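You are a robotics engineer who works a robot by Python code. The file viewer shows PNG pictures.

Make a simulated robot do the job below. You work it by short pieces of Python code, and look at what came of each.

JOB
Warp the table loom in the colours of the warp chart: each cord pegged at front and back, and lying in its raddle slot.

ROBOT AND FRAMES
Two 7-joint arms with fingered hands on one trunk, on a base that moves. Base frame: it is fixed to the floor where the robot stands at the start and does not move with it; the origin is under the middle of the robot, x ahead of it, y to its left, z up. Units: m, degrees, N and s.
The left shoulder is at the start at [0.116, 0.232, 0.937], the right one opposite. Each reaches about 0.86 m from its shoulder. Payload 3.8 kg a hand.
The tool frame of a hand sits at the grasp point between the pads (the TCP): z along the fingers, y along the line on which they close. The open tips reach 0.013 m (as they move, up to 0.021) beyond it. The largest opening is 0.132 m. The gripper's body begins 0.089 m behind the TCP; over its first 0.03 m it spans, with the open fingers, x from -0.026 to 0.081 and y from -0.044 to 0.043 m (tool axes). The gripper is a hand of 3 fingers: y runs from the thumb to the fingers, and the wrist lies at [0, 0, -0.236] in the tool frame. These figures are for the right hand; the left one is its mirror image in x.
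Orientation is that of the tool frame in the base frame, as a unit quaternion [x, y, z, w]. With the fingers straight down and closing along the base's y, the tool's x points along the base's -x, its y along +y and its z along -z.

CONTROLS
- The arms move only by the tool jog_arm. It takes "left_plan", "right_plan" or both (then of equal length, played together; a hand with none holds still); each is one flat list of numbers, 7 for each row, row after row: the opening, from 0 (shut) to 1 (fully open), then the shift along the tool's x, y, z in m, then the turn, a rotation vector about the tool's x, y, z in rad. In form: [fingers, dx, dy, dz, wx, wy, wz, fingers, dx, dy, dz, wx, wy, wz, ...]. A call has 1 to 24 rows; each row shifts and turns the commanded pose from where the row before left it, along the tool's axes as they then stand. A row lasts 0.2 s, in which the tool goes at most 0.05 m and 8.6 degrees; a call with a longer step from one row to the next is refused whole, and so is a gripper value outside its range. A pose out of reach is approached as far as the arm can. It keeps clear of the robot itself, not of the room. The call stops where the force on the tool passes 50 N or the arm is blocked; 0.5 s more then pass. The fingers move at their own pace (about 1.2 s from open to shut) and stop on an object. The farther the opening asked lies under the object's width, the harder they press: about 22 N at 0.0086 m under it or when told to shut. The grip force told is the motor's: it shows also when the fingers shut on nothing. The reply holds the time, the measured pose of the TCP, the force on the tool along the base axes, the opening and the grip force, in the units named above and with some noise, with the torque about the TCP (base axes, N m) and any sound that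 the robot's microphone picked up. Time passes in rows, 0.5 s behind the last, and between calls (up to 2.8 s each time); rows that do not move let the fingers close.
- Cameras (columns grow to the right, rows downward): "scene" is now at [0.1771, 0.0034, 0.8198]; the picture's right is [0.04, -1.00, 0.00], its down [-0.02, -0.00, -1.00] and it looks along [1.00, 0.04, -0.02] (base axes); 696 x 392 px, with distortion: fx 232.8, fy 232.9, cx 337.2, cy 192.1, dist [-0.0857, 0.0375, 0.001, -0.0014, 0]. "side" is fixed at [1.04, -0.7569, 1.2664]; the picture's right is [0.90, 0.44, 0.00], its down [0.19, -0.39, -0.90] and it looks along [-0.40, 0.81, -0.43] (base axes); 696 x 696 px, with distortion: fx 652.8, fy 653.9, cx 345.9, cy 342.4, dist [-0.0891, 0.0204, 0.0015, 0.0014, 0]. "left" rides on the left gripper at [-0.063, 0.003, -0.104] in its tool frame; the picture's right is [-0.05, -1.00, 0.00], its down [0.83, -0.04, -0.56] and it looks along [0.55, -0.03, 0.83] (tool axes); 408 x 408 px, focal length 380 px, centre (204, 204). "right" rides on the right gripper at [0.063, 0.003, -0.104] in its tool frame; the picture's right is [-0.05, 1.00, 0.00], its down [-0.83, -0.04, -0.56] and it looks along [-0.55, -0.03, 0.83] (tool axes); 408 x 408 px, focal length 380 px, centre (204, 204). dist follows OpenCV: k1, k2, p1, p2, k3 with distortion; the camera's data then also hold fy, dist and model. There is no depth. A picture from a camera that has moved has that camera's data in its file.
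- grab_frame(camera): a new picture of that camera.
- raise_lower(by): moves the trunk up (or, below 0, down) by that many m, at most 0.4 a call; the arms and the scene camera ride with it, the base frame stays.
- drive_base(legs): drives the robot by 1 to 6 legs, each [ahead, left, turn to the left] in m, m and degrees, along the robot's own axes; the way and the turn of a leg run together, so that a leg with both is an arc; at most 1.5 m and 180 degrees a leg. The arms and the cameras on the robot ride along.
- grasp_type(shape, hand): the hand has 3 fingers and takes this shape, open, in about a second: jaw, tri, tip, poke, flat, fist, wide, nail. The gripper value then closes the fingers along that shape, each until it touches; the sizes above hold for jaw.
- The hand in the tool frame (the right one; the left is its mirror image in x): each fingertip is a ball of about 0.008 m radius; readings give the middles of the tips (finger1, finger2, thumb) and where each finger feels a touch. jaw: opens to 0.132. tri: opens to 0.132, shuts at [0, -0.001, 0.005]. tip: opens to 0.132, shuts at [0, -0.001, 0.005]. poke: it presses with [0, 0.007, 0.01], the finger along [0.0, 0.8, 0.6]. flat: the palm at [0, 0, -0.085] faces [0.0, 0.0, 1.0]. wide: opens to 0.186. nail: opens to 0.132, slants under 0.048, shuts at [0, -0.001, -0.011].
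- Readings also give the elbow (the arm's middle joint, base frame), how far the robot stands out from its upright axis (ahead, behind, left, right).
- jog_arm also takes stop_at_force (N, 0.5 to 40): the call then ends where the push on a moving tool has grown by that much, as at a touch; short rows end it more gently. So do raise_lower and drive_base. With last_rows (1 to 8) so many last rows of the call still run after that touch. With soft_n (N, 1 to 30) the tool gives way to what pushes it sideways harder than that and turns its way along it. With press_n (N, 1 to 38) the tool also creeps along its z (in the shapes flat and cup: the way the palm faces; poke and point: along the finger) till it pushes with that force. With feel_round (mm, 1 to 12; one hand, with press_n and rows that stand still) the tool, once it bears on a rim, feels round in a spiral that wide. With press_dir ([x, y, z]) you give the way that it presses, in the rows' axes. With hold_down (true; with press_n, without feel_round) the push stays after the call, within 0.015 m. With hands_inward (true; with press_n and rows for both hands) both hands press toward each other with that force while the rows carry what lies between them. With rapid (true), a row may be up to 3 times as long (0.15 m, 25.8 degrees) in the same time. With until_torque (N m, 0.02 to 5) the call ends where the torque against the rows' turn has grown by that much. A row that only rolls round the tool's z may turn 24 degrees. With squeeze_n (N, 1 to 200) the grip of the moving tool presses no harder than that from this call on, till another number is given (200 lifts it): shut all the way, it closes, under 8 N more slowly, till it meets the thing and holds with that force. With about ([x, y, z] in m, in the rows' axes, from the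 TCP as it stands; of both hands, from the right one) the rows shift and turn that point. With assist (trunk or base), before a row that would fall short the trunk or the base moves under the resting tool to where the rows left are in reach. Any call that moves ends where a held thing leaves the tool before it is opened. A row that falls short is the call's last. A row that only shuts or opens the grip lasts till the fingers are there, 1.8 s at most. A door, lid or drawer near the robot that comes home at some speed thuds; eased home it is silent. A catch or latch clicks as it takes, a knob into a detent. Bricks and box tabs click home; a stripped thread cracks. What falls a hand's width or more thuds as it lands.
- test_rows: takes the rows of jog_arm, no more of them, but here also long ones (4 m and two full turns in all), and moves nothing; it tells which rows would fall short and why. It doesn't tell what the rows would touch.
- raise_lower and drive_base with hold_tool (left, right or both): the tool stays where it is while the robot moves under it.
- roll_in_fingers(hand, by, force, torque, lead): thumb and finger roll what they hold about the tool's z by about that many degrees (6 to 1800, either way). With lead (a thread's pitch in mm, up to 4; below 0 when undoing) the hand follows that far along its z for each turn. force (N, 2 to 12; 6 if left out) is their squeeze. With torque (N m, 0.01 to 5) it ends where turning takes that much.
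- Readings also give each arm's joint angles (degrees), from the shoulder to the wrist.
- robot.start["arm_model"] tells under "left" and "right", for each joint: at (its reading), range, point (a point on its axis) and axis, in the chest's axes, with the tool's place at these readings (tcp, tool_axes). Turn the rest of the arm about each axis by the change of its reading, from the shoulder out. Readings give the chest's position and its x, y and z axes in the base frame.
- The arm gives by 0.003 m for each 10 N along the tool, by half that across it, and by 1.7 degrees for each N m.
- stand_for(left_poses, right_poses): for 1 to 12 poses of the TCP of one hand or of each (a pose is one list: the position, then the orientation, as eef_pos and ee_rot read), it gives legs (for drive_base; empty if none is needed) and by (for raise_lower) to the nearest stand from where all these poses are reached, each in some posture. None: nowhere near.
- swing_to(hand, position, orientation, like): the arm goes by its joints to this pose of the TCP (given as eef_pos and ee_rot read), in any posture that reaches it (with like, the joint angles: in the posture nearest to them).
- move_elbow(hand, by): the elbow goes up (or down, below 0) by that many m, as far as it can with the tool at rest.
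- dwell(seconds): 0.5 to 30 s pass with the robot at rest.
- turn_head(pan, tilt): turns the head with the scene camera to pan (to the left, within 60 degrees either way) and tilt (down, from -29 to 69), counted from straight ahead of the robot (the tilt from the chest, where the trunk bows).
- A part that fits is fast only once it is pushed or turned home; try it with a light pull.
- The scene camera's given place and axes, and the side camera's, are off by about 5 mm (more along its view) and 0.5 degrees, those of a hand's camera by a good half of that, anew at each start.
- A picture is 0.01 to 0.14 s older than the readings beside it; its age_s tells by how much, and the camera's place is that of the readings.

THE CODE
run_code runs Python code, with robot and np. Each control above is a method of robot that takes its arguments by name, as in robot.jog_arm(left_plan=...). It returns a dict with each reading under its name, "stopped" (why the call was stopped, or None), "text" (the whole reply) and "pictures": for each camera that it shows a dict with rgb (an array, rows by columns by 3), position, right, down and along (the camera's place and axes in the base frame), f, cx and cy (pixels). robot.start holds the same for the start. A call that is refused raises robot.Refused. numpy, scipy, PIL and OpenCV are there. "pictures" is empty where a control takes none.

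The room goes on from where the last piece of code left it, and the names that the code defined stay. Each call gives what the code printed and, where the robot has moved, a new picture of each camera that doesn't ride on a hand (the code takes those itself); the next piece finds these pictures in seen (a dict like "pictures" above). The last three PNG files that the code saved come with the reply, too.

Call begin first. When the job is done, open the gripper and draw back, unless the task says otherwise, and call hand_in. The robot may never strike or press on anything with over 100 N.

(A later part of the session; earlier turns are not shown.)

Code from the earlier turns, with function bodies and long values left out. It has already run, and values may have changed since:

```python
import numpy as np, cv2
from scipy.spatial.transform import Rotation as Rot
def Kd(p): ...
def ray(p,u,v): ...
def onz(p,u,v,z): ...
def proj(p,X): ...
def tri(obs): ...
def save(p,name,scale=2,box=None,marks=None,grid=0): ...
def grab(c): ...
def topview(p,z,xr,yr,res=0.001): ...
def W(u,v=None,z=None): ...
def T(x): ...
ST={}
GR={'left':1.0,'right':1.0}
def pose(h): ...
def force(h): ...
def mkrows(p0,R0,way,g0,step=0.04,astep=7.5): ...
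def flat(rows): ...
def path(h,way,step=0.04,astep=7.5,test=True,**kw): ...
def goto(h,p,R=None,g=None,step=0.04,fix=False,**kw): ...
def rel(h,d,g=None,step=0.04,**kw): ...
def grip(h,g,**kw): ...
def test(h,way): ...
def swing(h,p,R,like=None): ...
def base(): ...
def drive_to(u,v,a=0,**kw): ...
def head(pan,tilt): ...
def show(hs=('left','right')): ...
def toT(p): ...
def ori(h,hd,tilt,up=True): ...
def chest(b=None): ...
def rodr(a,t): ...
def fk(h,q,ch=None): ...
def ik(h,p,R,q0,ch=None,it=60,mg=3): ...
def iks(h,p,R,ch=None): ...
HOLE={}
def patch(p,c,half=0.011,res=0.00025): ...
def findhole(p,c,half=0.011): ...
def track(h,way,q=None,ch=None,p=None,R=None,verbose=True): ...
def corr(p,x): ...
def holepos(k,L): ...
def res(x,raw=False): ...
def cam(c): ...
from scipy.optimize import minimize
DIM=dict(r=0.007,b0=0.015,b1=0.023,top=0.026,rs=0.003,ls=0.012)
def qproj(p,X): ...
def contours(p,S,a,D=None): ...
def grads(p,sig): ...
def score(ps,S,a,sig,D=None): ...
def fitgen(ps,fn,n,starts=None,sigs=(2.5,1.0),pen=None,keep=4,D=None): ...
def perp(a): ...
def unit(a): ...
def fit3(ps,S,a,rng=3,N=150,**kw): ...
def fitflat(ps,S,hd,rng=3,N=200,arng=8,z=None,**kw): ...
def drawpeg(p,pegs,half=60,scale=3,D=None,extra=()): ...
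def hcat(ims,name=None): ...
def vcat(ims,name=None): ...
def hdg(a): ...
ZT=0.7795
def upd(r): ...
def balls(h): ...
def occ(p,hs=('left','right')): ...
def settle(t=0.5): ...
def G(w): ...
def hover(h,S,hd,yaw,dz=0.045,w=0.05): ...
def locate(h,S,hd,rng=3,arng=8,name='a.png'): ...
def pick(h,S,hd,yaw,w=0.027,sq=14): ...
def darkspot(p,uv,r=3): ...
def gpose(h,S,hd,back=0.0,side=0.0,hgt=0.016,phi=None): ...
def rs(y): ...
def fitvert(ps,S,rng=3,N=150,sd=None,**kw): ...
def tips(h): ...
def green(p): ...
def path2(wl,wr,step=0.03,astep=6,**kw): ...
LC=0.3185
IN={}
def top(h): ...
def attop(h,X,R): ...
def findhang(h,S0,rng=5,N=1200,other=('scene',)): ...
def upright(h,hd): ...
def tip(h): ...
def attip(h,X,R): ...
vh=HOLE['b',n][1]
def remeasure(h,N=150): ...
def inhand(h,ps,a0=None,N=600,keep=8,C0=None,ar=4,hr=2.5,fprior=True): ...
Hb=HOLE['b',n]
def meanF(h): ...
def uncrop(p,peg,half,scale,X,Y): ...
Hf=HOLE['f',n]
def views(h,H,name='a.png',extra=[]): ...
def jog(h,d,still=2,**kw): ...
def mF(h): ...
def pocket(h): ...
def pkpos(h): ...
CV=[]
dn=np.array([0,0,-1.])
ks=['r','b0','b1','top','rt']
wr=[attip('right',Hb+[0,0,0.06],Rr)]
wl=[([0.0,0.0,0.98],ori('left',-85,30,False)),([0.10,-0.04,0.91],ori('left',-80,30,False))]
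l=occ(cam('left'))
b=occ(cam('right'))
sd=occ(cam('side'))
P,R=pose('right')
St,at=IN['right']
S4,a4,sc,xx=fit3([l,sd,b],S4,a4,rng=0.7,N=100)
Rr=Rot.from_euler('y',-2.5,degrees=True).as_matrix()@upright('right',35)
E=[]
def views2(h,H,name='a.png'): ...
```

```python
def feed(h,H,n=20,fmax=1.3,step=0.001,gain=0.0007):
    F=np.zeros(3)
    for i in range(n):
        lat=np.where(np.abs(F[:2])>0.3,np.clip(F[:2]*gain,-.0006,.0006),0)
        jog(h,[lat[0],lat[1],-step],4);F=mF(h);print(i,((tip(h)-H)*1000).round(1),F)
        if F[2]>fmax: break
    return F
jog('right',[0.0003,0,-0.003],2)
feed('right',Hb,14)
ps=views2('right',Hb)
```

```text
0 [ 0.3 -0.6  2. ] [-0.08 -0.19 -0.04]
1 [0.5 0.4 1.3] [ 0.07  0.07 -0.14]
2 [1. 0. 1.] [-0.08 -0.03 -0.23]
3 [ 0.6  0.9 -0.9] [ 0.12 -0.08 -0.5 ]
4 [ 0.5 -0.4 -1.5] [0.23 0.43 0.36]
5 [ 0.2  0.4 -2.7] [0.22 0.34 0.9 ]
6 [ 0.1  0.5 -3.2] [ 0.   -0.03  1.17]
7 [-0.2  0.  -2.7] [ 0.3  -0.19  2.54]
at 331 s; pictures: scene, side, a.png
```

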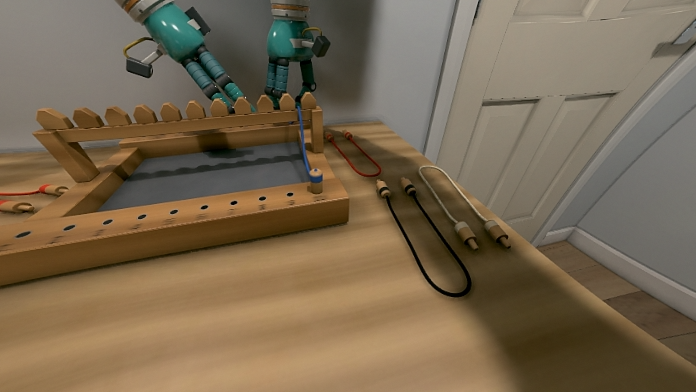

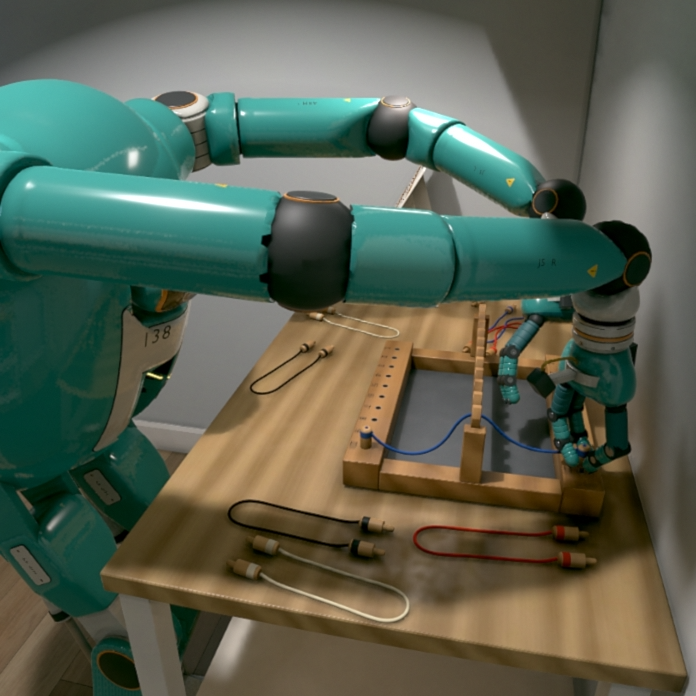

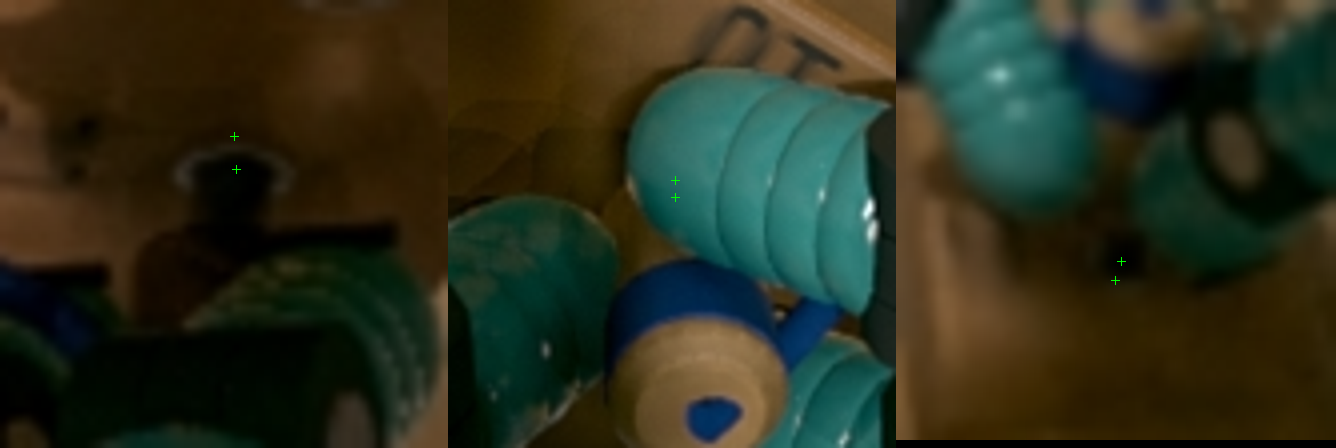

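```python
grip('right',0.0,squeeze_n=10);settle();tips('right')
feed('right',Hb,18,fmax=11,gain=0.0004)
tips('right');print(balls('right')-Hb)
ps=views2('right',Hb)
```

```text
tips [[0.0122, 0.0075, 0.0046], [-0.0123, 0.0106, 0.0043], [-0.0006, -0.007, 0.0026]] w 0.0046 gf 10.0 ['right_touch: [[0.0056, 0.0056, 0.0052], [-0.0066, 0.0079, 0.0037], [-0.0014, -0.0018, 0.0026]]']
0 [ 0.5  0.7 -3.6] [-0.65  0.44  2.27]
1 [-0.5 -0.4 -6.3] [-0.54  0.08  2.14]
2 [ 0.7 -0.6 -6.5] [0.01 0.03 3.21]
3 [ 0.8 -0.7 -6.9] [-0.27 -0.25  3.56]
4 [ 0.8 -1.  -8.2] [-0.22 -0.01  4.7 ]
5 [-0.5  0.4 -7.9] [ 0.56 -0.13  5.63]
6 [-0.5  0.2 -8.1] [-0.01  0.05  5.74]
7 [ 0.1 -0.3 -9.2] [ 0.98 -0.65  7.1 ]
8 [ -0.1  -1.2 -11. ] [-0.21 -0.17  6.89]
   !! heard: snap
9 [  0.7  -1.4 -12.8] [0.53 0.05 5.15]
10 [  0.7  -1.3 -13.2] [ 0.04 -0.36  7.71]
11 [  0.7  -1.3 -13.2] [ 0.23 -0.02  7.93]
12 [  0.7  -1.2 -13.3] [-0.14 -0.5   9.73]
13 [  0.7  -1.2 -13.3] [-0.66 -0.68 11.47]
   tips [[0.0118, 0.0063, 0.0029], [-0.0125, 0.0104, 0.0038], [-0.0004, -0.0071, 0.0023]] w 0.0057 gf 9.8 ['right_touch: [[0.0098, 0.0056, 0.0068], [-0.0069, 0.008, 0.0034], [0.0018, -0.0028, 0.0047]]']
[[-0.011  -0.0081  0.009 ]
 [ 0.0065  0.0092  0.0102]
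 [ 0.0066 -0.0121  0.0106]]
at 348 s; pictures: scene, side, a.png
```

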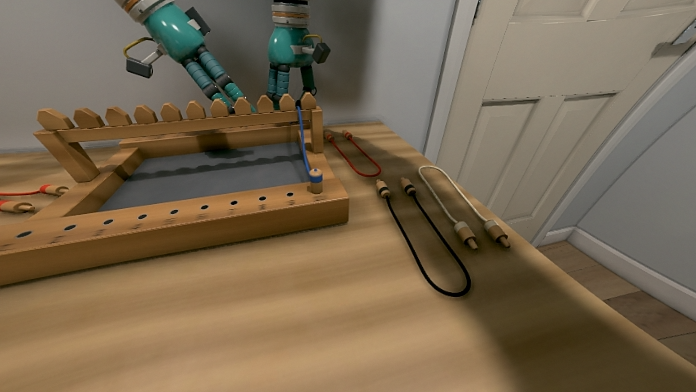

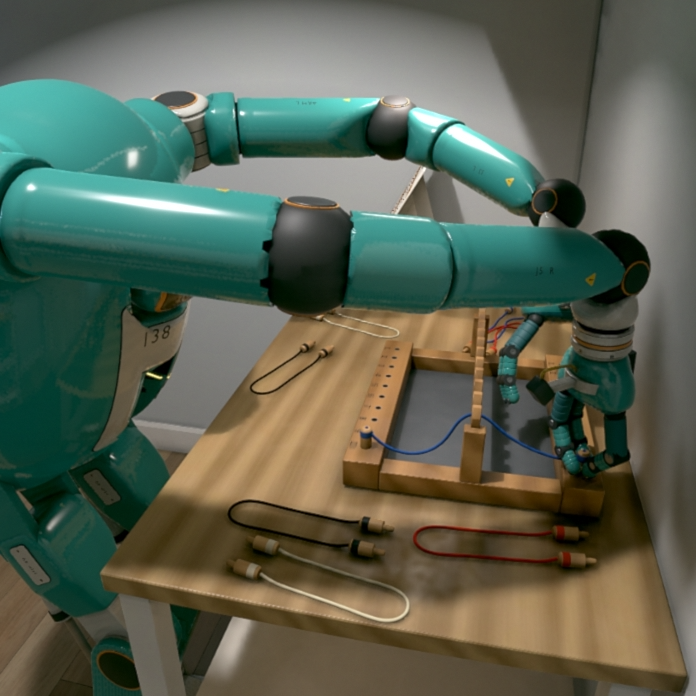

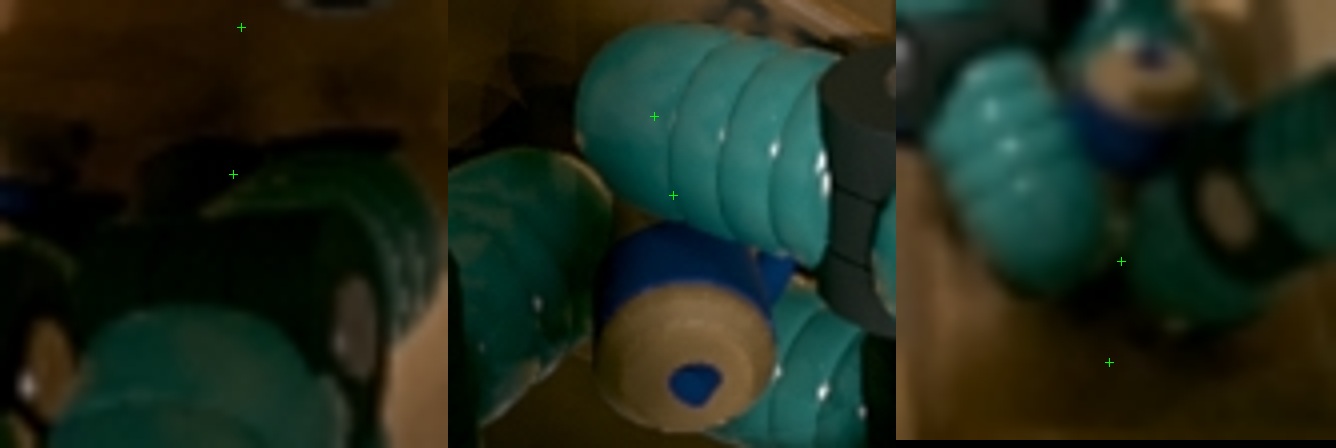

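```python
def unload(h):
    for i in range(8):
        F=mF(h)
        if F[2]<2.0: break
        jog(h,[0,0,min(0.005,F[2]*0.00045)],3)
unload('right');grip('right',G(0.03));settle();tips('right')
jog('right',[0,0,0.02]);a=cam('left')
jog('right',[-0.01,-0.01,0.035]);b=cam('left');tips('right')
goto('right',[0.03,-0.24,0.98],ori('right',50,15,False))
settle();c=occ(cam('left'),('left',))
D0=dict(DIM);D0['ls']=0.0035;D0['rs']=0.0001
S,ax,sc,xx=fitvert([c],Hb,rng=1,D=D0,sd=1.0);print((S-Hb)*1000,sc)
hcat([save(a,None,1),save(b,None,1),drawpeg(c,[(Hb,dn)],40,5)],'a.png')
```

```text
tips [[0.0122, 0.0204, 0.0053], [-0.0129, 0.0222, 0.0044], [0.0006, -0.0244, 0.0032]] w 0.0292 gf 0.1 ['right_touch: [[0.0159, 0.0205, 0.0141], -, -]']
   tips [[0.0118, 0.0228, 0.0053], [-0.0129, 0.0222, 0.0044], [0.0006, -0.0244, 0.0032]] w 0.0306 gf 0.0 []
[ 0.0609 -0.6399  1.5115] 0.3963309557650243
at 358 s; pictures: scene, side, a.png
```

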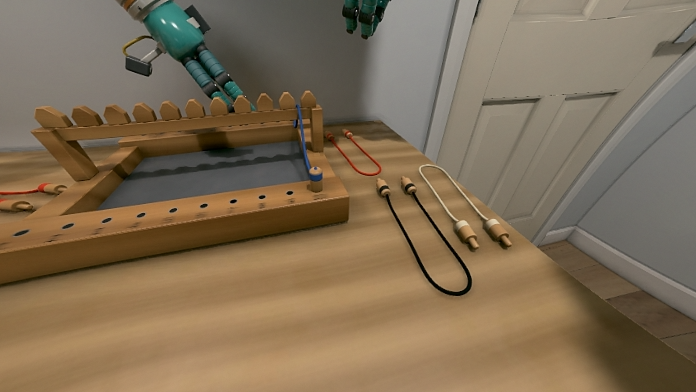

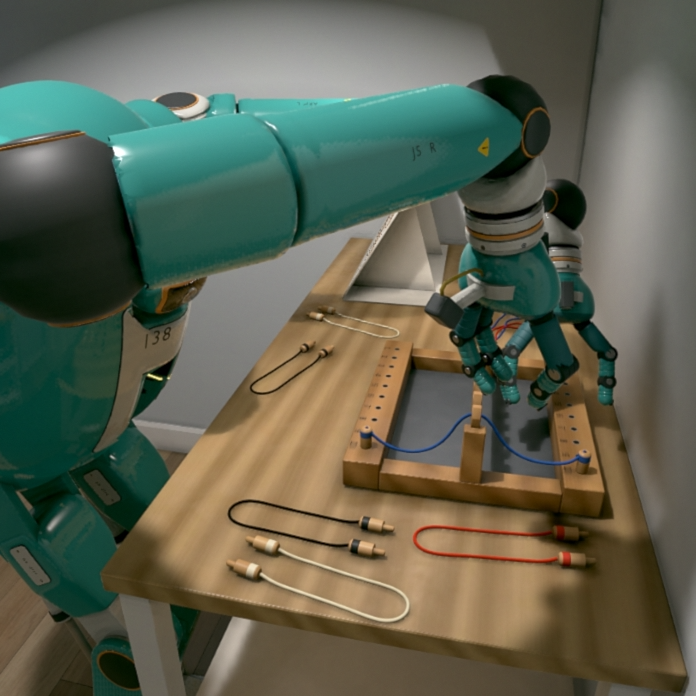

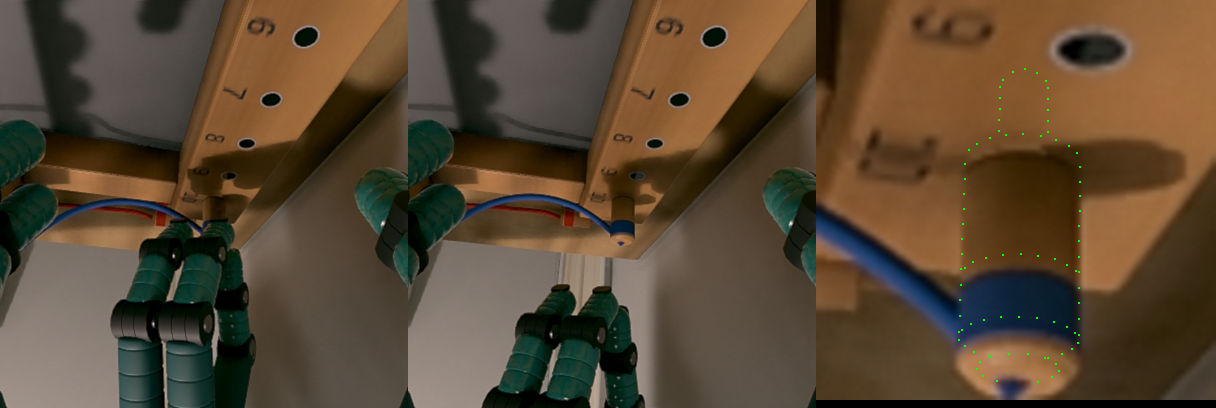

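```python
DONE={10}
def holefix(p,row,near,verbose=True,skip=()):
    off=[];wt=[]
    for i in range(1,11):
        if i in DONE or i in skip or abs(i-near)>4: continue
        X=findhole(p,HOLE[row,i],0.0095)
        if X is not None: off.append(X-HOLE[row,i]);wt.append(1/(1+abs(i-near)))
    if verbose: print('   holes',(np.array(off)[:,:2]*1000).round(1).tolist() if off else None)
    q=dict(p)
    if off: q['position']=p['position']-np.average(off,0,wt)
    return q
def seated(p,k):
    q=holefix(p,k[0],k[1],skip=(k[1],));H=HOLE[k]
    best=max((score([q],H+[du*1e-3,0,z*1e-3],dn,1.0,D0),z,du) for z in np.arange(-3,9,0.2) for du in (-.6,-.3,0,.3,.6))
    print('   seated',k,'height',round(best[1],1),'score',round(best[0],2));return drawpeg(q,[(H,dn)],40,5,D=D0)
seated(c,('b',10)).save('a.png')
```

```text
holes [[0.8, -2.4], [0.7, -2.6], [0.7, -2.9]]
   seated ('b', 10) height 1.4 score 0.43
at 358 s; pictures: a.png
```

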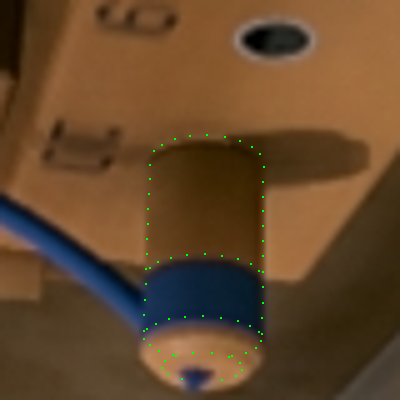

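```python
lib7=r'''
SG={'left':1,'right':-1};OT={'left':'right','right':'left'}
def parkpose(h):
    b=base();Rz=Rot.from_euler('z',b[2],degrees=True).as_matrix()
    return np.array([b[0],b[1],0])+Rz@np.array([0.43,0.19*SG[h],1.0]),Rz@ori(h,-75*SG[h],20,False)
def elbows(zmin=1.13):
    for h in SG:
        z=T(ST[h+'_elbow'])[2]
        if z<zmin: upd(robot.move_elbow(hand=h,by=float(zmin+0.04-z)))
def park(hs=('left','right')):
    w={h:[(*parkpose(h),G(0.05))] if h in hs else [None] for h in SG}
    path2(w['left'],w['right'],step=0.04,astep=7)
def yawpath(h,p0,p1,y0,y1,t0=0,t1=0,n=None,g=None):
    n=n or max(1,int(np.ceil(abs(y1-y0)/60)))
    return [(np.array(p0)+(np.array(p1)-np.array(p0))*k/n,ori(h,y0+(y1-y0)*k/n,t0+(t1-t0)*k/n,False),g) for k in range(1,n+1)]
def safe(h,way,step=0.04,astep=7,**kw):
    e,q=track(h,way,verbose=False)
    if e>0.002:
        track(h,way);raise RuntimeError('path not in reach')
    r=path(h,way,step=step,astep=astep,**kw)
    if r['stopped'] or 'out of reach' in r['text']: raise RuntimeError('stopped')
def safe2(wl,wr,**kw):
    for h,w in (('left',wl),('right',wr)):
        w=[x for x in w if x is not None]
        if w and track(h,w,verbose=False)[0]>0.002: track(h,w);raise RuntimeError(h+' path not in reach')
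    r=path2(wl,wr,**kw)
    if r['stopped'] or 'out of reach' in r['text']: raise RuntimeError('stopped')
'''
open('lib7.py','w').write(lib7); exec(lib7)
path2([([0.05,0.02,0.97],ori('left',-80,25,False))],[None]);park();elbows()
drive_to(-0.72,0,0);show();head(0,25)
s=cam('scene');save(s,'a.png',3,(0,170,400,330),grid=20)
```

```text
left p [-0.2873  0.1877  1.0019] x [ 0.24 -0.91  0.34] z [ 0.08 -0.33 -0.94] w 0.0503 gf 0.2 F [-0.2  0.3 -0.2] q [123.6, 89.5, -91.8, 120.8, -64.1, 65.5, 68.3] elb [-0.5   0.5   1.24]
right p [-0.288  -0.1896  0.9996] x [-0.25 -0.91 -0.34] z [ 0.09  0.32 -0.94] w 0.0501 gf 0.0 F [0.3 0.4 0.7] q [99.0, 86.0, -60.9, 120.8, 109.9, -75.2, -105.8] elb [-0.49 -0.51  1.19]
base [-0.726  0.002 -0.3  ] trunk [-0.42, 0.062] t 363.3
at 364 s; pictures: scene, side, a.png
```

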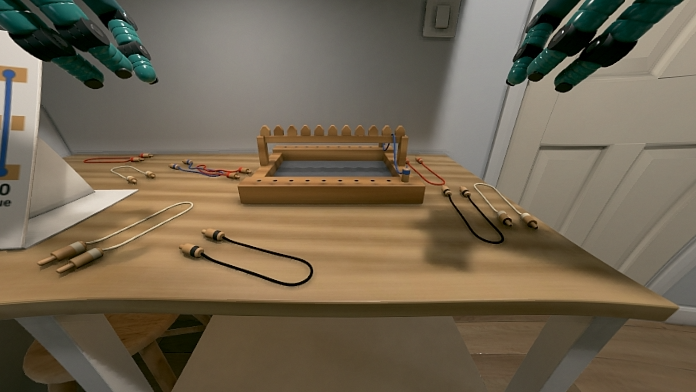

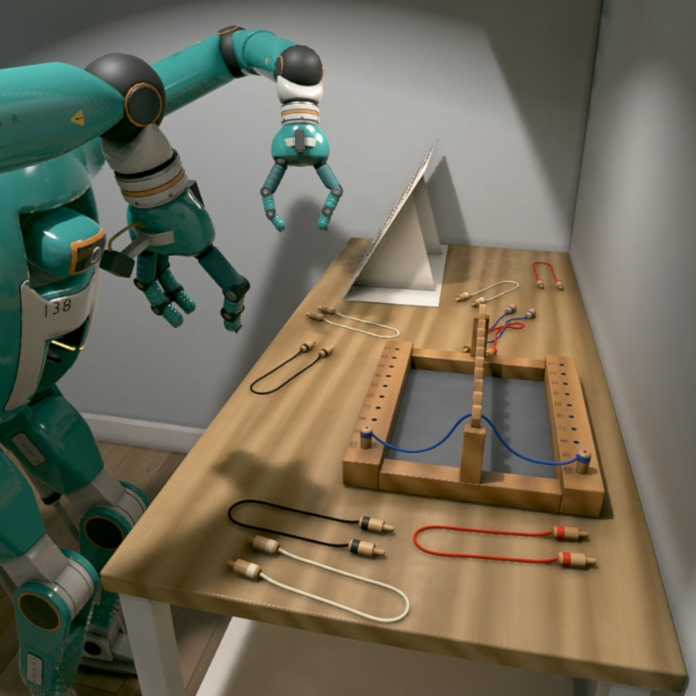

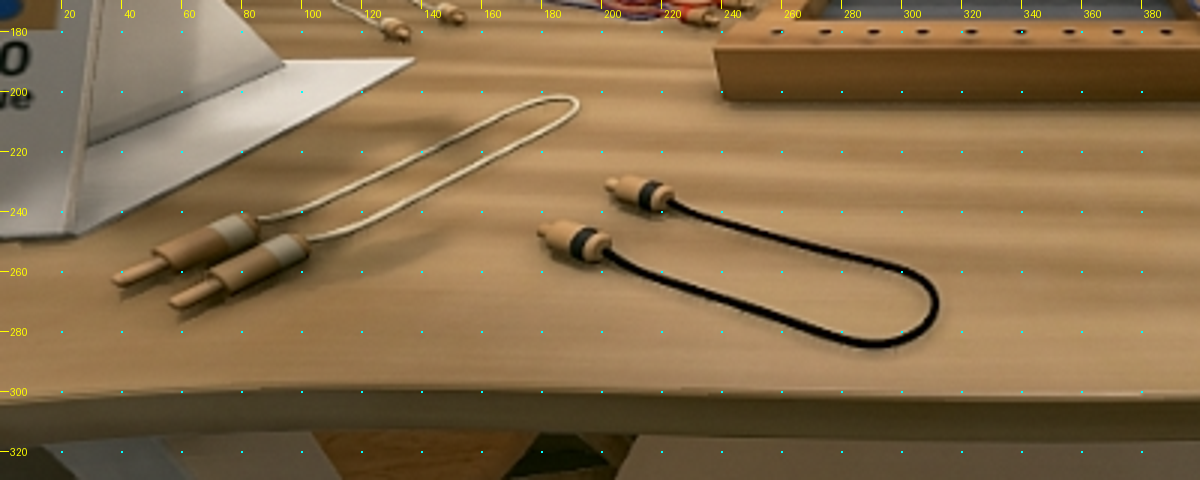

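```python
def click(p,tp,to):
    t=onz(p,*tp,ZT+0.0068);o=onz(p,*to,ZT+0.0068);a=unit(t-o);S=(t+o)/2+0.007*a
    print('clicked S',S,'hd',round(hdg(a),1),'len',round(np.linalg.norm(t-o),4));return S,hdg(a)
CREAMF=click(s,(56,271),(102,249))
S,hd=click(s,(178,246.5),(201.5,253))
def yawof(h):
    P,R=pose(h);c=R[:,0]*(1 if h=='right' else -1)
    return hdg(-c)
def goover(h,S,hd,yaw,y0=None,zt=0.93,name='a.png'):
    y0=yawof(h) if y0 is None else y0
    M,R,g=hover(h,S,hd,yaw);P,_=pose(h)
    safe(h,yawpath(h,P,[M[0],M[1],zt],y0,yaw,t0=0,g=g)+[(M,R,g)])
    return locate(h,S,hd,rng=4,arng=10,name=name)
S,hd=goover('left',S,hd,hd-180)
```

```text
clicked S [-0.3071  0.3198  0.7863] hd 159.1 len 0.0406
clicked S [-0.2796  0.1966  0.7863] hd 72.4 len 0.0415
peg [-0.2792  0.1944  0.7863] 70.4 score 0.68 shift [ 0.2 -2.1 -0.7]
at 367 s; pictures: scene, side, a.png
```

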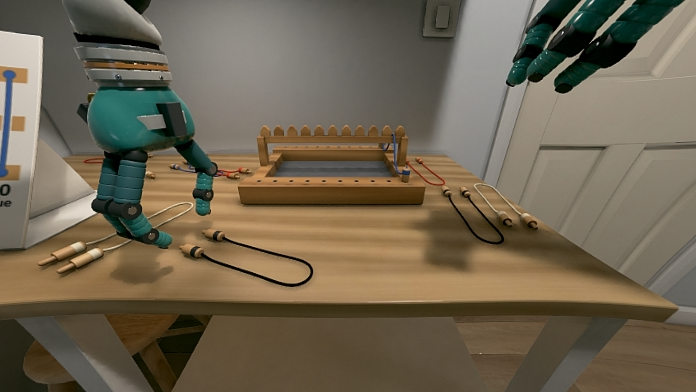

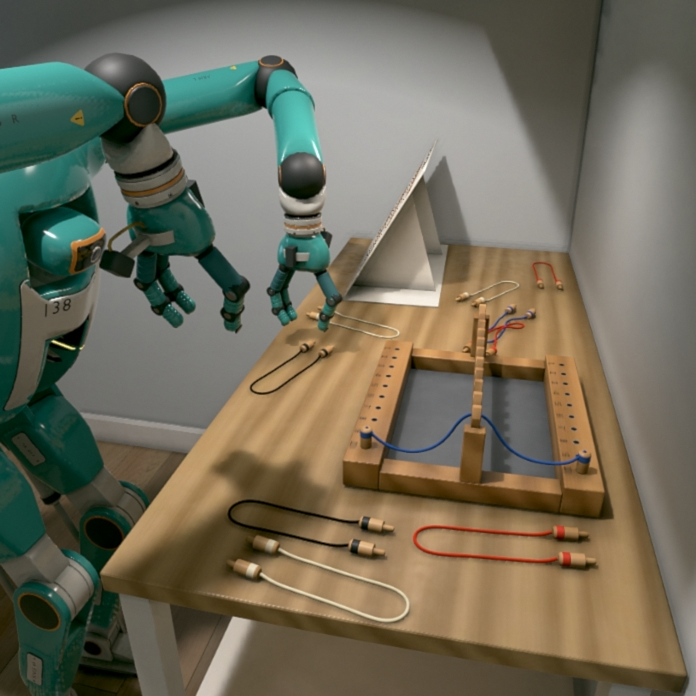

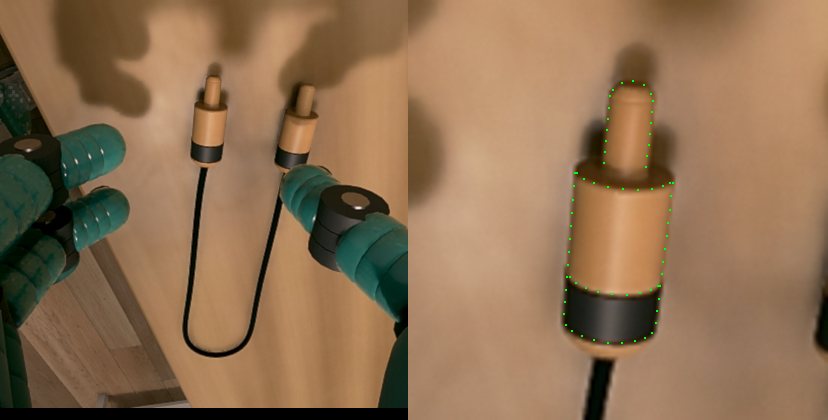

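```python
lib8=r'''
HU=-0.26;YOFF=0.0;PHI=40
def touches(h):
    t=[l for l in ST['text'].split('\n') if l.startswith(h+'_touch')]
    return t[0].count('[')-1 if t else 0
def pickup(h,S,hd,yaw,w=0.027):
    M,R,g=hover(h,S,hd,yaw,dz=0.012,w=w)
    goto(h,M+[0,0,0.012],R,g,step=0.02);grip(h,g);goto(h,M,R,g,step=0.01)
    p,_=pose(h)
    r=robot.jog_arm(**{h+'_plan':flat(mkrows(p,pose(h)[1],[(M-[0,0,0.0122],R)],g,0.004)[0])},stop_at_force=3);ST.update({k:v for k,v in r.items() if k!='pictures'})
    d=pose(h)[0]-M+[0,0,0.012];print('down',d)
    if d[2]>0.003: raise RuntimeError('stopped early')
    grip(h,0.0,squeeze_n=14);settle()
    rel(h,[0,0,0.03],step=0.008);settle();tips(h)
    a=R.T@np.array([np.cos(np.radians(hd)),np.sin(np.radians(hd)),0]);a=np.array([np.sign(a[0]),0,0.])
    IN[h]=(0.0135*a+[0,0,0.005],a)
    if not(0.007<ST[h+'_width']<0.015 and touches(h)>=2): raise RuntimeError('bad pick')
def holdR(h): return ori(h,-75*SG[h],55,False)
def lowR(h): return ori(h,-75*SG[h],40,False)
def findhang(h,S0,rng=5,N=1000,other=('scene',)):
    ps=[occ(cam(h))]+[occ(cam(c)) for c in other]
    S,ax,sc,xx=fitvert(ps,S0,rng=rng,N=N,keep=6,sigs=(2.5,1.0))
    scs=[round(float(score([p],S,ax,1.0)),2) for p in ps]
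    print('hang',S,'scores',scs,'shift',xx.round(1))
    return S,scs,hcat([drawpeg(ps[0],[(S,ax)],50,3),drawpeg(ps[1],[(S,ax)],25,6)])
def catch(h,S0,ims,via=None,minsc=0.42):
    hd=-75*SG[h]
    P_,R_=gpose(h,S0,hd,hgt=0.0155,back=0.05)
    safe(h,(via or [])+[(P_,R_,G(0.045))],step=0.025,astep=5);settle(1.5)
    S,scs,im=findhang(h,S0);ims.append(im)
    if scs[0]<minsc or scs[1]<0.25: hcat(ims,'a.png');raise RuntimeError('hanging peg not found')
    close(h,S,ims)
def close(h,S,ims):
    hd=-75*SG[h]
    P_,R_=gpose(h,S,hd,hgt=0.0155)
    goto(h,P_,R_,G(0.032),step=0.012);settle()
    a=occ(cam(h),(h,));S2,ax,sc,xx=fitvert([a],S,rng=1.2,N=120,sd=2.0);print('   near',xx.round(1),round(sc,2))
    if sc>0.35: jog(h,gpose(h,S2,hd,hgt=0.0155)[0]-pose(h)[0],1)
    grip(h,0.0,squeeze_n=6);settle(1);tips(h)
    b=occ(cam(h),(h,));St,at,S3,ax3=inhand(h,[b],N=400,keep=6);IN[h]=(St,at);ims.append(drawpeg(b,[(S3,ax3)],50,3))
    if touches(h)<3 or ST[h+'_width']<0.0008: hcat(ims,'a.png');raise RuntimeError('bad catch')
def swap(h):
    o=OT[h];s=SG[h]
    w={h:[attop(h,[HU,s*v,z],holdR(h)) for v,z in ((0.09,1.15),(0.125,1.04),(0.09,0.93),(0.015,0.892))],
       o:[attop(o,[HU,-s*v,z],lowR(o)) for v,z in ((0.08,0.93),(0.125,1.04),(0.08,1.15),(0.0,1.195))]}
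    safe2(w['left'],w['right'],step=0.025);settle()
    grip(h,G(0.045));settle(1)
    return top(o)+[0.002,s*0.012,-LC-0.026+0.005]
def gather():
    Rr=upright('right',60);Rl=upright('left',-75);hi='right' if top('right')[2]>top('left')[2] else 'left'
    if hi=='right':
        wl=[attop('left',[-0.27,0.09,0.96],Rl),attop('left',[-0.30,0.10,1.03],Rl)]
        wr=[attop('right',[-0.24,-0.07,1.13],Rr),attop('right',[-0.20,-0.11,1.03],Rr)]
    else:
        wl=[attop('left',[-0.27,0.07,1.13],Rl),attop('left',[-0.30,0.10,1.03],Rl)]
        wr=[attop('right',[-0.24,-0.09,0.96],Rr),attop('right',[-0.20,-0.11,1.03],Rr)]
    safe2(wl,wr)
'''
open('lib8.py','w').write(lib8); exec(lib8)
h='left';pickup(h,S,hd,hd-180)
way=[attop(h,[-0.255,0.17,0.95],ori(h,-95,15,False)),attop(h,[-0.25,0.16,1.08],ori(h,-80,40,False)),attop(h,[HU,0.12,1.19],holdR(h)),attop(h,[HU,0.0,1.205],holdR(h))]
safe(h,way,step=0.02,astep=4);head(0,15)
ims=[];catch('right',top(h)-[0,0,LC+0.026],ims);hcat(ims,'a.png')
```

```text
down [ 0.0003 -0.0014  0.0011]
   tips [[-0.0119, 0.0117, 0.0052], [0.0118, 0.0136, 0.0046], [0.0, -0.0128, 0.0042]] w 0.0097 gf 10.0 ['left_touch: [[-0.0106, 0.0054, 0.007], [0.0089, 0.0082, 0.0075], [-0.0002, -0.0071, 0.0069]]']
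hang [-0.2597  0.0047  0.8597] scores [0.61, 0.41] shift [ 0.9  2.5 -1.9]
   near [-1.6 -0.1 -1.1] 0.59
   tips [[0.0117, 0.0147, 0.005], [-0.0121, 0.0056, 0.0045], [0.0, -0.0078, 0.0031]] w 0.0043 gf 6.1 ['right_touch: [[0.0091, 0.0099, 0.0045], [-0.0062, 0.01, -0.0054], [0.0028, -0.002, 0.0037]]']
inhand right S [0.0076 0.0017 0.0123] phi 26.8 roll -12.5 score 0.5 grip at 8.9 d [13.6 14.1 12.1]
at 392 s; pictures: scene, side, a.png
```

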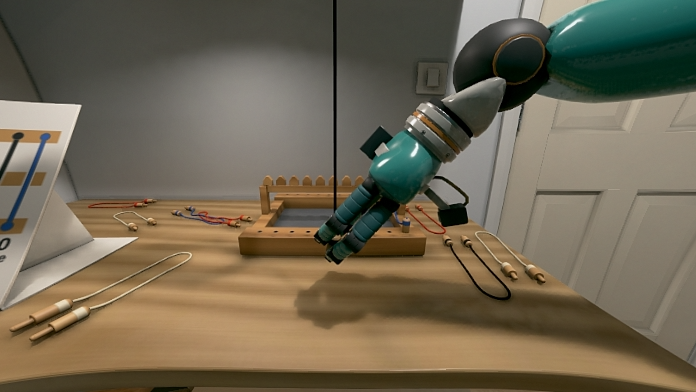

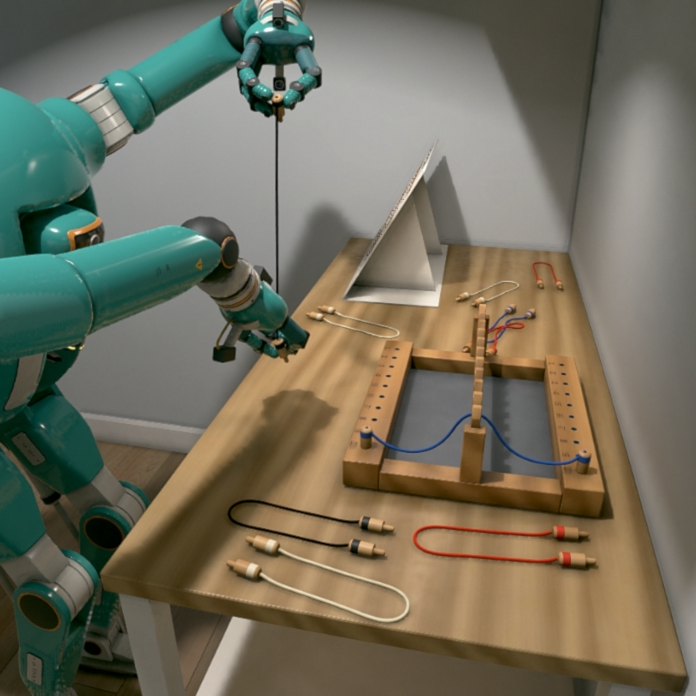

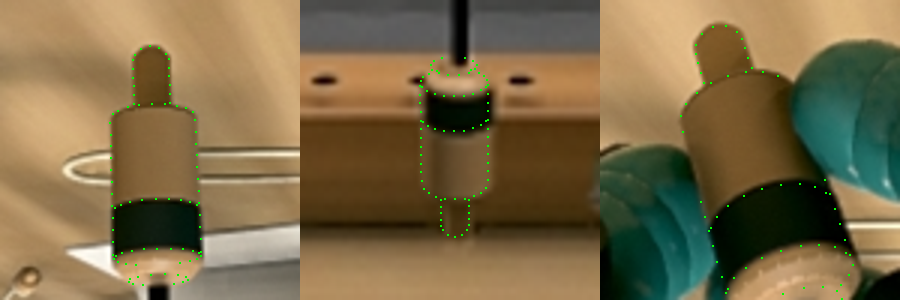

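```python
ims=[];S0=swap('left');catch('left',S0,ims)
gather();settle(3);head(0,0);tips('left');tips('right')
def measure2(h,others=('scene',),N=250,half=(50,20),ar=2):
    ps=[occ(cam(h),(h,))]+[occ(cam(c)) for c in others]
    St,at,S3,ax3=inhand(h,ps,a0=IN[h][1],N=N,keep=6,ar=ar,hr=2.5);IN[h]=(St,at)
    print('     per view',[round(float(score([p],S3,ax3,1.0)),2) for p in ps])
    o=[]
    for p in ps:
        d=(S3-p['position'])@p['along'];hf=int(round(0.019*p['f']/d))+3;o.append(drawpeg(p,[(S3,ax3)],hf,170/hf))
    return hcat(o)
vcat([hcat(ims),hcat([measure2('left'),measure2('right')])],'a.png')
```

```text
!! heard: thud
hang [-0.2507  0.0009  0.8558] scores [0.2, 0.17] shift [  6.5 -12.6  -1. ]
Traceback (most recent call last):
  File "code52", line 2, in <module>
    ims=[];S0=swap('left');catch('left',S0,ims)
                           ~~~~~^^^^^^^^^^^^^^^
RuntimeError: hanging peg not found
at 403 s; pictures: scene, side, a.png
```

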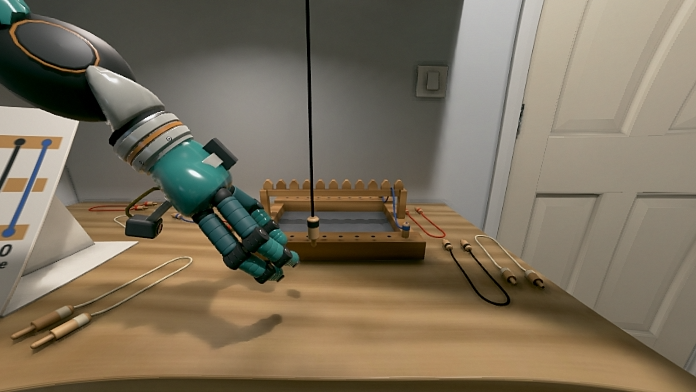

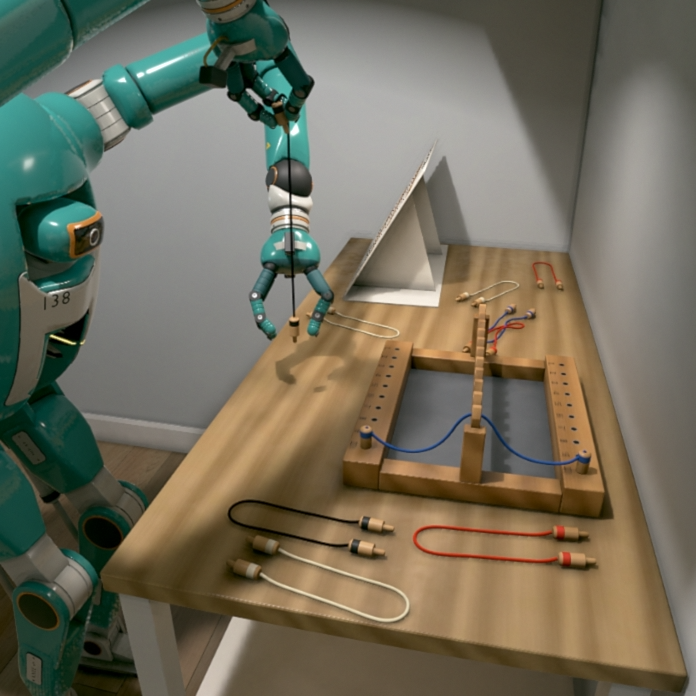

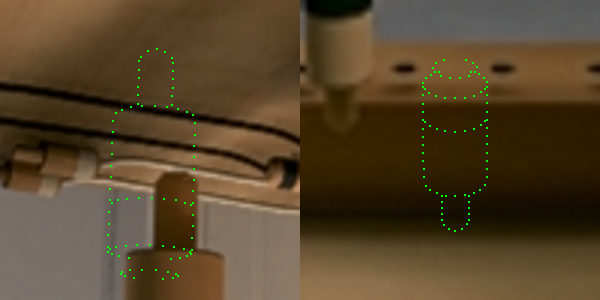

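```python
show();tips('right')
X,e=tri([(cam('scene'),312.5,217),(cam('side'),294,317)]);print(X,e)
ims=[save(cam('right'),None,0.75)];catch('left',X-[0,0,0.026],ims)
gather();settle(3);head(0,0);tips('left');tips('right')
def measure2(h,others=('scene',),N=250,ar=2):
    ps=[occ(cam(h),(h,))]+[occ(cam(c)) for c in others]
    St,at,S3,ax3=inhand(h,ps,a0=IN[h][1],N=N,keep=6,ar=ar,hr=2.5);IN[h]=(St,at)
    print('     per view',[round(float(score([p],S3,ax3,1.0)),2) for p in ps])
    o=[]
    for p in ps:
        d=(S3-p['position'])@p['along'];hf=int(round(0.021*p['f']/d))+3;o.append(drawpeg(p,[(S3,ax3)],hf,170/hf))
    return hcat(o)
vcat([hcat(ims),hcat([measure2('left'),measure2('right')])],'a.png')
```

```text
left p [-0.2708  0.0639  0.8748] x [ 0.2  -0.74  0.64] z [ 0.17 -0.62 -0.77] w 0.0443 gf 0.0 F [-0.3 -0.4 -0.2] q [130.0, 63.7, -132.7, 120.6, -54.0, 4.7, 56.6] elb [-0.41  0.4   1.27]
right p [-0.251   0.0034  1.1858] x [-0.2  -0.74 -0.64] z [ 0.17  0.62 -0.77] w 0.0042 gf 6.1 F [-0.4 -0.4 -0.5] q [116.2, 60.4, -54.1, 101.1, 112.5, -73.0, -91.1] elb [-0.39 -0.4   1.24]
base [-0.727  0.002 -0.3  ] trunk [-0.427, 0.054] t 402.5
   tips [[0.0123, 0.0163, 0.0043], [-0.0121, 0.0056, 0.0045], [0.0, -0.0078, 0.0031]] w 0.0042 gf 6.1 ['right_touch: [[0.0092, 0.0097, 0.0048], -, [0.0028, -0.0025, 0.0032]]']
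[-0.2551  0.0248  0.9092] [0.0, 0.0]
hang [-0.2547  0.0252  0.8834] scores [0.59, 0.51] shift [0.4 0.4 0.2]
   near [-1.8  0.5  0.2] 0.52
   tips [[-0.012, 0.0093, 0.0047], [0.0116, 0.0078, 0.0049], [-0.001, -0.0121, 0.0035]] w 0.0055 gf 5.9 ['left_touch: [[-0.0069, 0.0065, 0.0063], [0.0058, 0.0054, 0.0028], [-0.0011, -0.0049, 0.0041]]']
inhand left S [-0.0028 -0.0001  0.0141] phi 5.7 roll -9.9 score 0.31 grip at 9.5 d [12.7 14.7 13.7]
   tips [[-0.012, 0.0093, 0.0047], [0.0116, 0.0078, 0.0049], [-0.001, -0.0121, 0.0035]] w 0.0055 gf 6.3 ['left_touch: [[-0.0072, 0.0062, 0.0057], [0.0059, 0.0051, 0.0026], [-0.0008, -0.0045, 0.0044]]']
   tips [[0.0123, 0.0163, 0.0043], [-0.012, 0.0045, 0.0039], [0.0, -0.0078, 0.0031]] w 0.0042 gf 6.1 ['right_touch: [[0.0089, 0.0102, 0.0051], -, [0.0027, -0.0018, 0.0045]]']
inhand left S [-0.005   0.001   0.0181] phi 17.2 roll -6.6 score 0.31 grip at 13.5 d [12.8 12.9 14.7]
     per view [0.32, 0.37]
inhand right S [0.0085 0.0028 0.012 ] phi 25.1 roll -12.7 score 0.38 grip at 8.0 d [13.7 15.2 13.5]
     per view [0.54, 0.24]
at 419 s; pictures: scene, side, a.png
```

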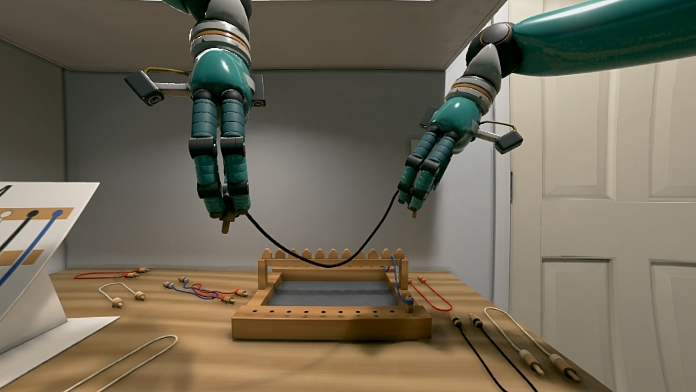

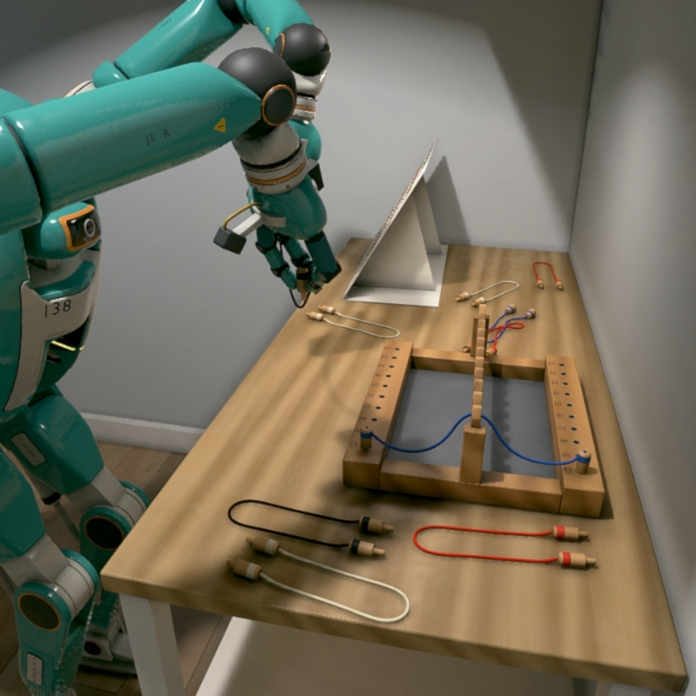

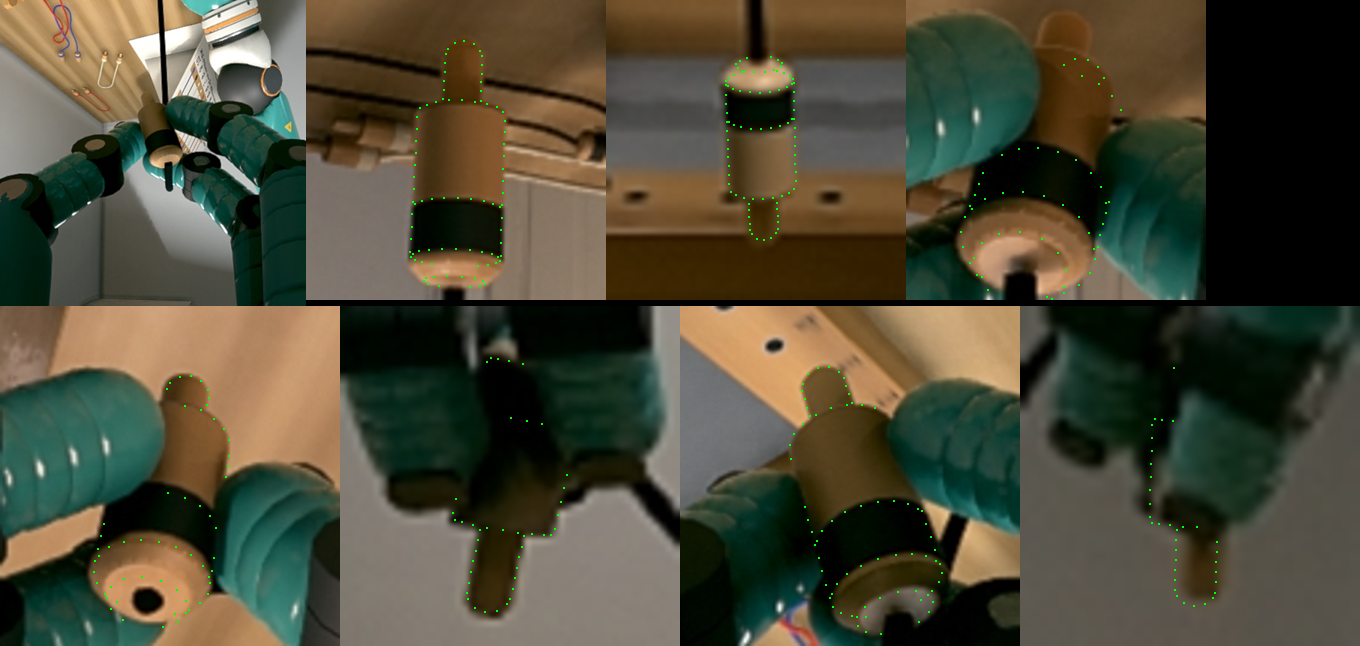

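```python
DIM.update(top=0.0257,rt=0.0044)
PHI=36
def lowR(h): return ori(h,-75*SG[h],36,False)
def swap(h,mid=False,Rh=None):
    o=OT[h];s=SG[h];Rh=holdR(h) if Rh is None else Rh
    w={h:[attop(h,[HU,s*v,z],Rh) for v,z in ((0.09,1.15),(0.125,1.04),(0.09,0.95),(0.02,0.925))],
       o:[attop(o,[HU,-s*v,z],lowR(o)) for v,z in ((0.08,0.93),(0.125,1.04),(0.08,1.15),(0.0,1.195))]}
    k=1 if mid else 0
    safe2(w['left'][k:],w['right'][k:],step=0.025);settle()
    P,R=pose(h);r=robot.jog_arm(**{h+'_plan':flat([[GR[h],*(R.T@[0,0,-0.003]),0,0,0]]*16)},stop_at_force=1.0);ST.update({k:v for k,v in r.items() if k!='pictures'})
    jog(h,[0,0,0.002],2);X=top(h);print('taut at',X,r['stopped'] is not None)
    grip(h,G(0.045));settle(1)
    return X+[0,-s*0.002,-0.028]
def close(h,S,ims):
    hd=-75*SG[h]
    for tr in range(4):
        P_,R_=gpose(h,S,hd,hgt=0.0158,back=0.001)
        goto(h,P_,R_,G(0.032),step=0.012);settle()
        a=occ(cam(h),(h,));S2,ax,sc,xx=fitvert([a],S,rng=1.2,N=120,sd=1.5);print('   near',xx.round(1),round(sc,2))
        if sc>0.35:
            d=gpose(h,S2,hd,hgt=0.0158,back=0.001)[0]-pose(h)[0];jog(h,d,1)
        grip(h,0.0,squeeze_n=6);settle(1);tips(h)
        f=np.array(ST[h+'_fingertips'])
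        if touches(h)==3 and ST[h+'_width']>0.002 and abs(f[0,1]-f[1,1])<0.0055: break
        print('   retry');grip(h,G(0.036));settle(2)
        e=np.array([np.cos(np.radians(hd)),np.sin(np.radians(hd)),0]);S=S-e*np.clip((f[0,1]-f[1,1])*0.12,-0.0012,0.0012)
    else: hcat(ims,'a.png');raise RuntimeError('bad catch')
    sg=-SG[h];a0=unit([sg*0.29,-0.11,0.95]);IN[h]=(np.array([0,0.0025,0.005])+0.014*a0,a0)
    ims.append(save(cam(h),None,2.3,(140,110,270,240)))
head(0,15)
ims=[];S0=swap('right',mid=True,Rh=lowR('right'));catch('right',S0,ims)
gather();settle(3);head(0,0);tips('left');tips('right')
vcat([hcat(ims),hcat([measure2('left'),measure2('right')])],'a.png')
```

```text
taut at [-0.2597 -0.0209  0.8798] False
hang [-0.2478 -0.0106  0.8571] scores [0.59, 0.44] shift [11.8  8.2  5.3]
   near [-0.2  0.5  2. ] 0.56
   tips [[0.0117, 0.0084, 0.005], [-0.0125, 0.0122, 0.0047], [-0.0003, -0.0102, 0.0043]] w 0.0038 gf 5.5 ['right_touch: [[0.0068, 0.0056, 0.0063], [-0.0068, 0.0081, 0.0047], [-0.0015, -0.0027, 0.0046]]']
   tips [[-0.012, 0.0093, 0.0047], [0.0116, 0.0078, 0.0049], [-0.001, -0.0121, 0.0035]] w 0.0054 gf 6.1 ['left_touch: [[-0.0071, 0.0061, 0.0062], [0.0059, 0.0054, 0.0027], [-0.0012, -0.0045, 0.0037]]']
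   tips [[0.0117, 0.0084, 0.005], [-0.0125, 0.0122, 0.0047], [-0.0003, -0.0102, 0.0043]] w 0.0038 gf 5.8 ['right_touch: [[0.0057, 0.0063, 0.0067], [-0.0076, 0.0076, 0.0046], [-0.0001, -0.0023, 0.0045]]']
inhand left S [-0.0047 -0.0008  0.0194] phi 13.5 roll -5.6 score 0.36 grip at 14.8 d [13.8 14.2 12.8]
     per view [0.35, 0.36]
inhand right S [0.0005 0.0015 0.018 ] phi 8.7 roll -5.8 score 0.29 grip at 13.1 d [14.2 14.2 13.1]
     per view [0.34, 0.26]
at 447 s; pictures: scene, side, a.png
```

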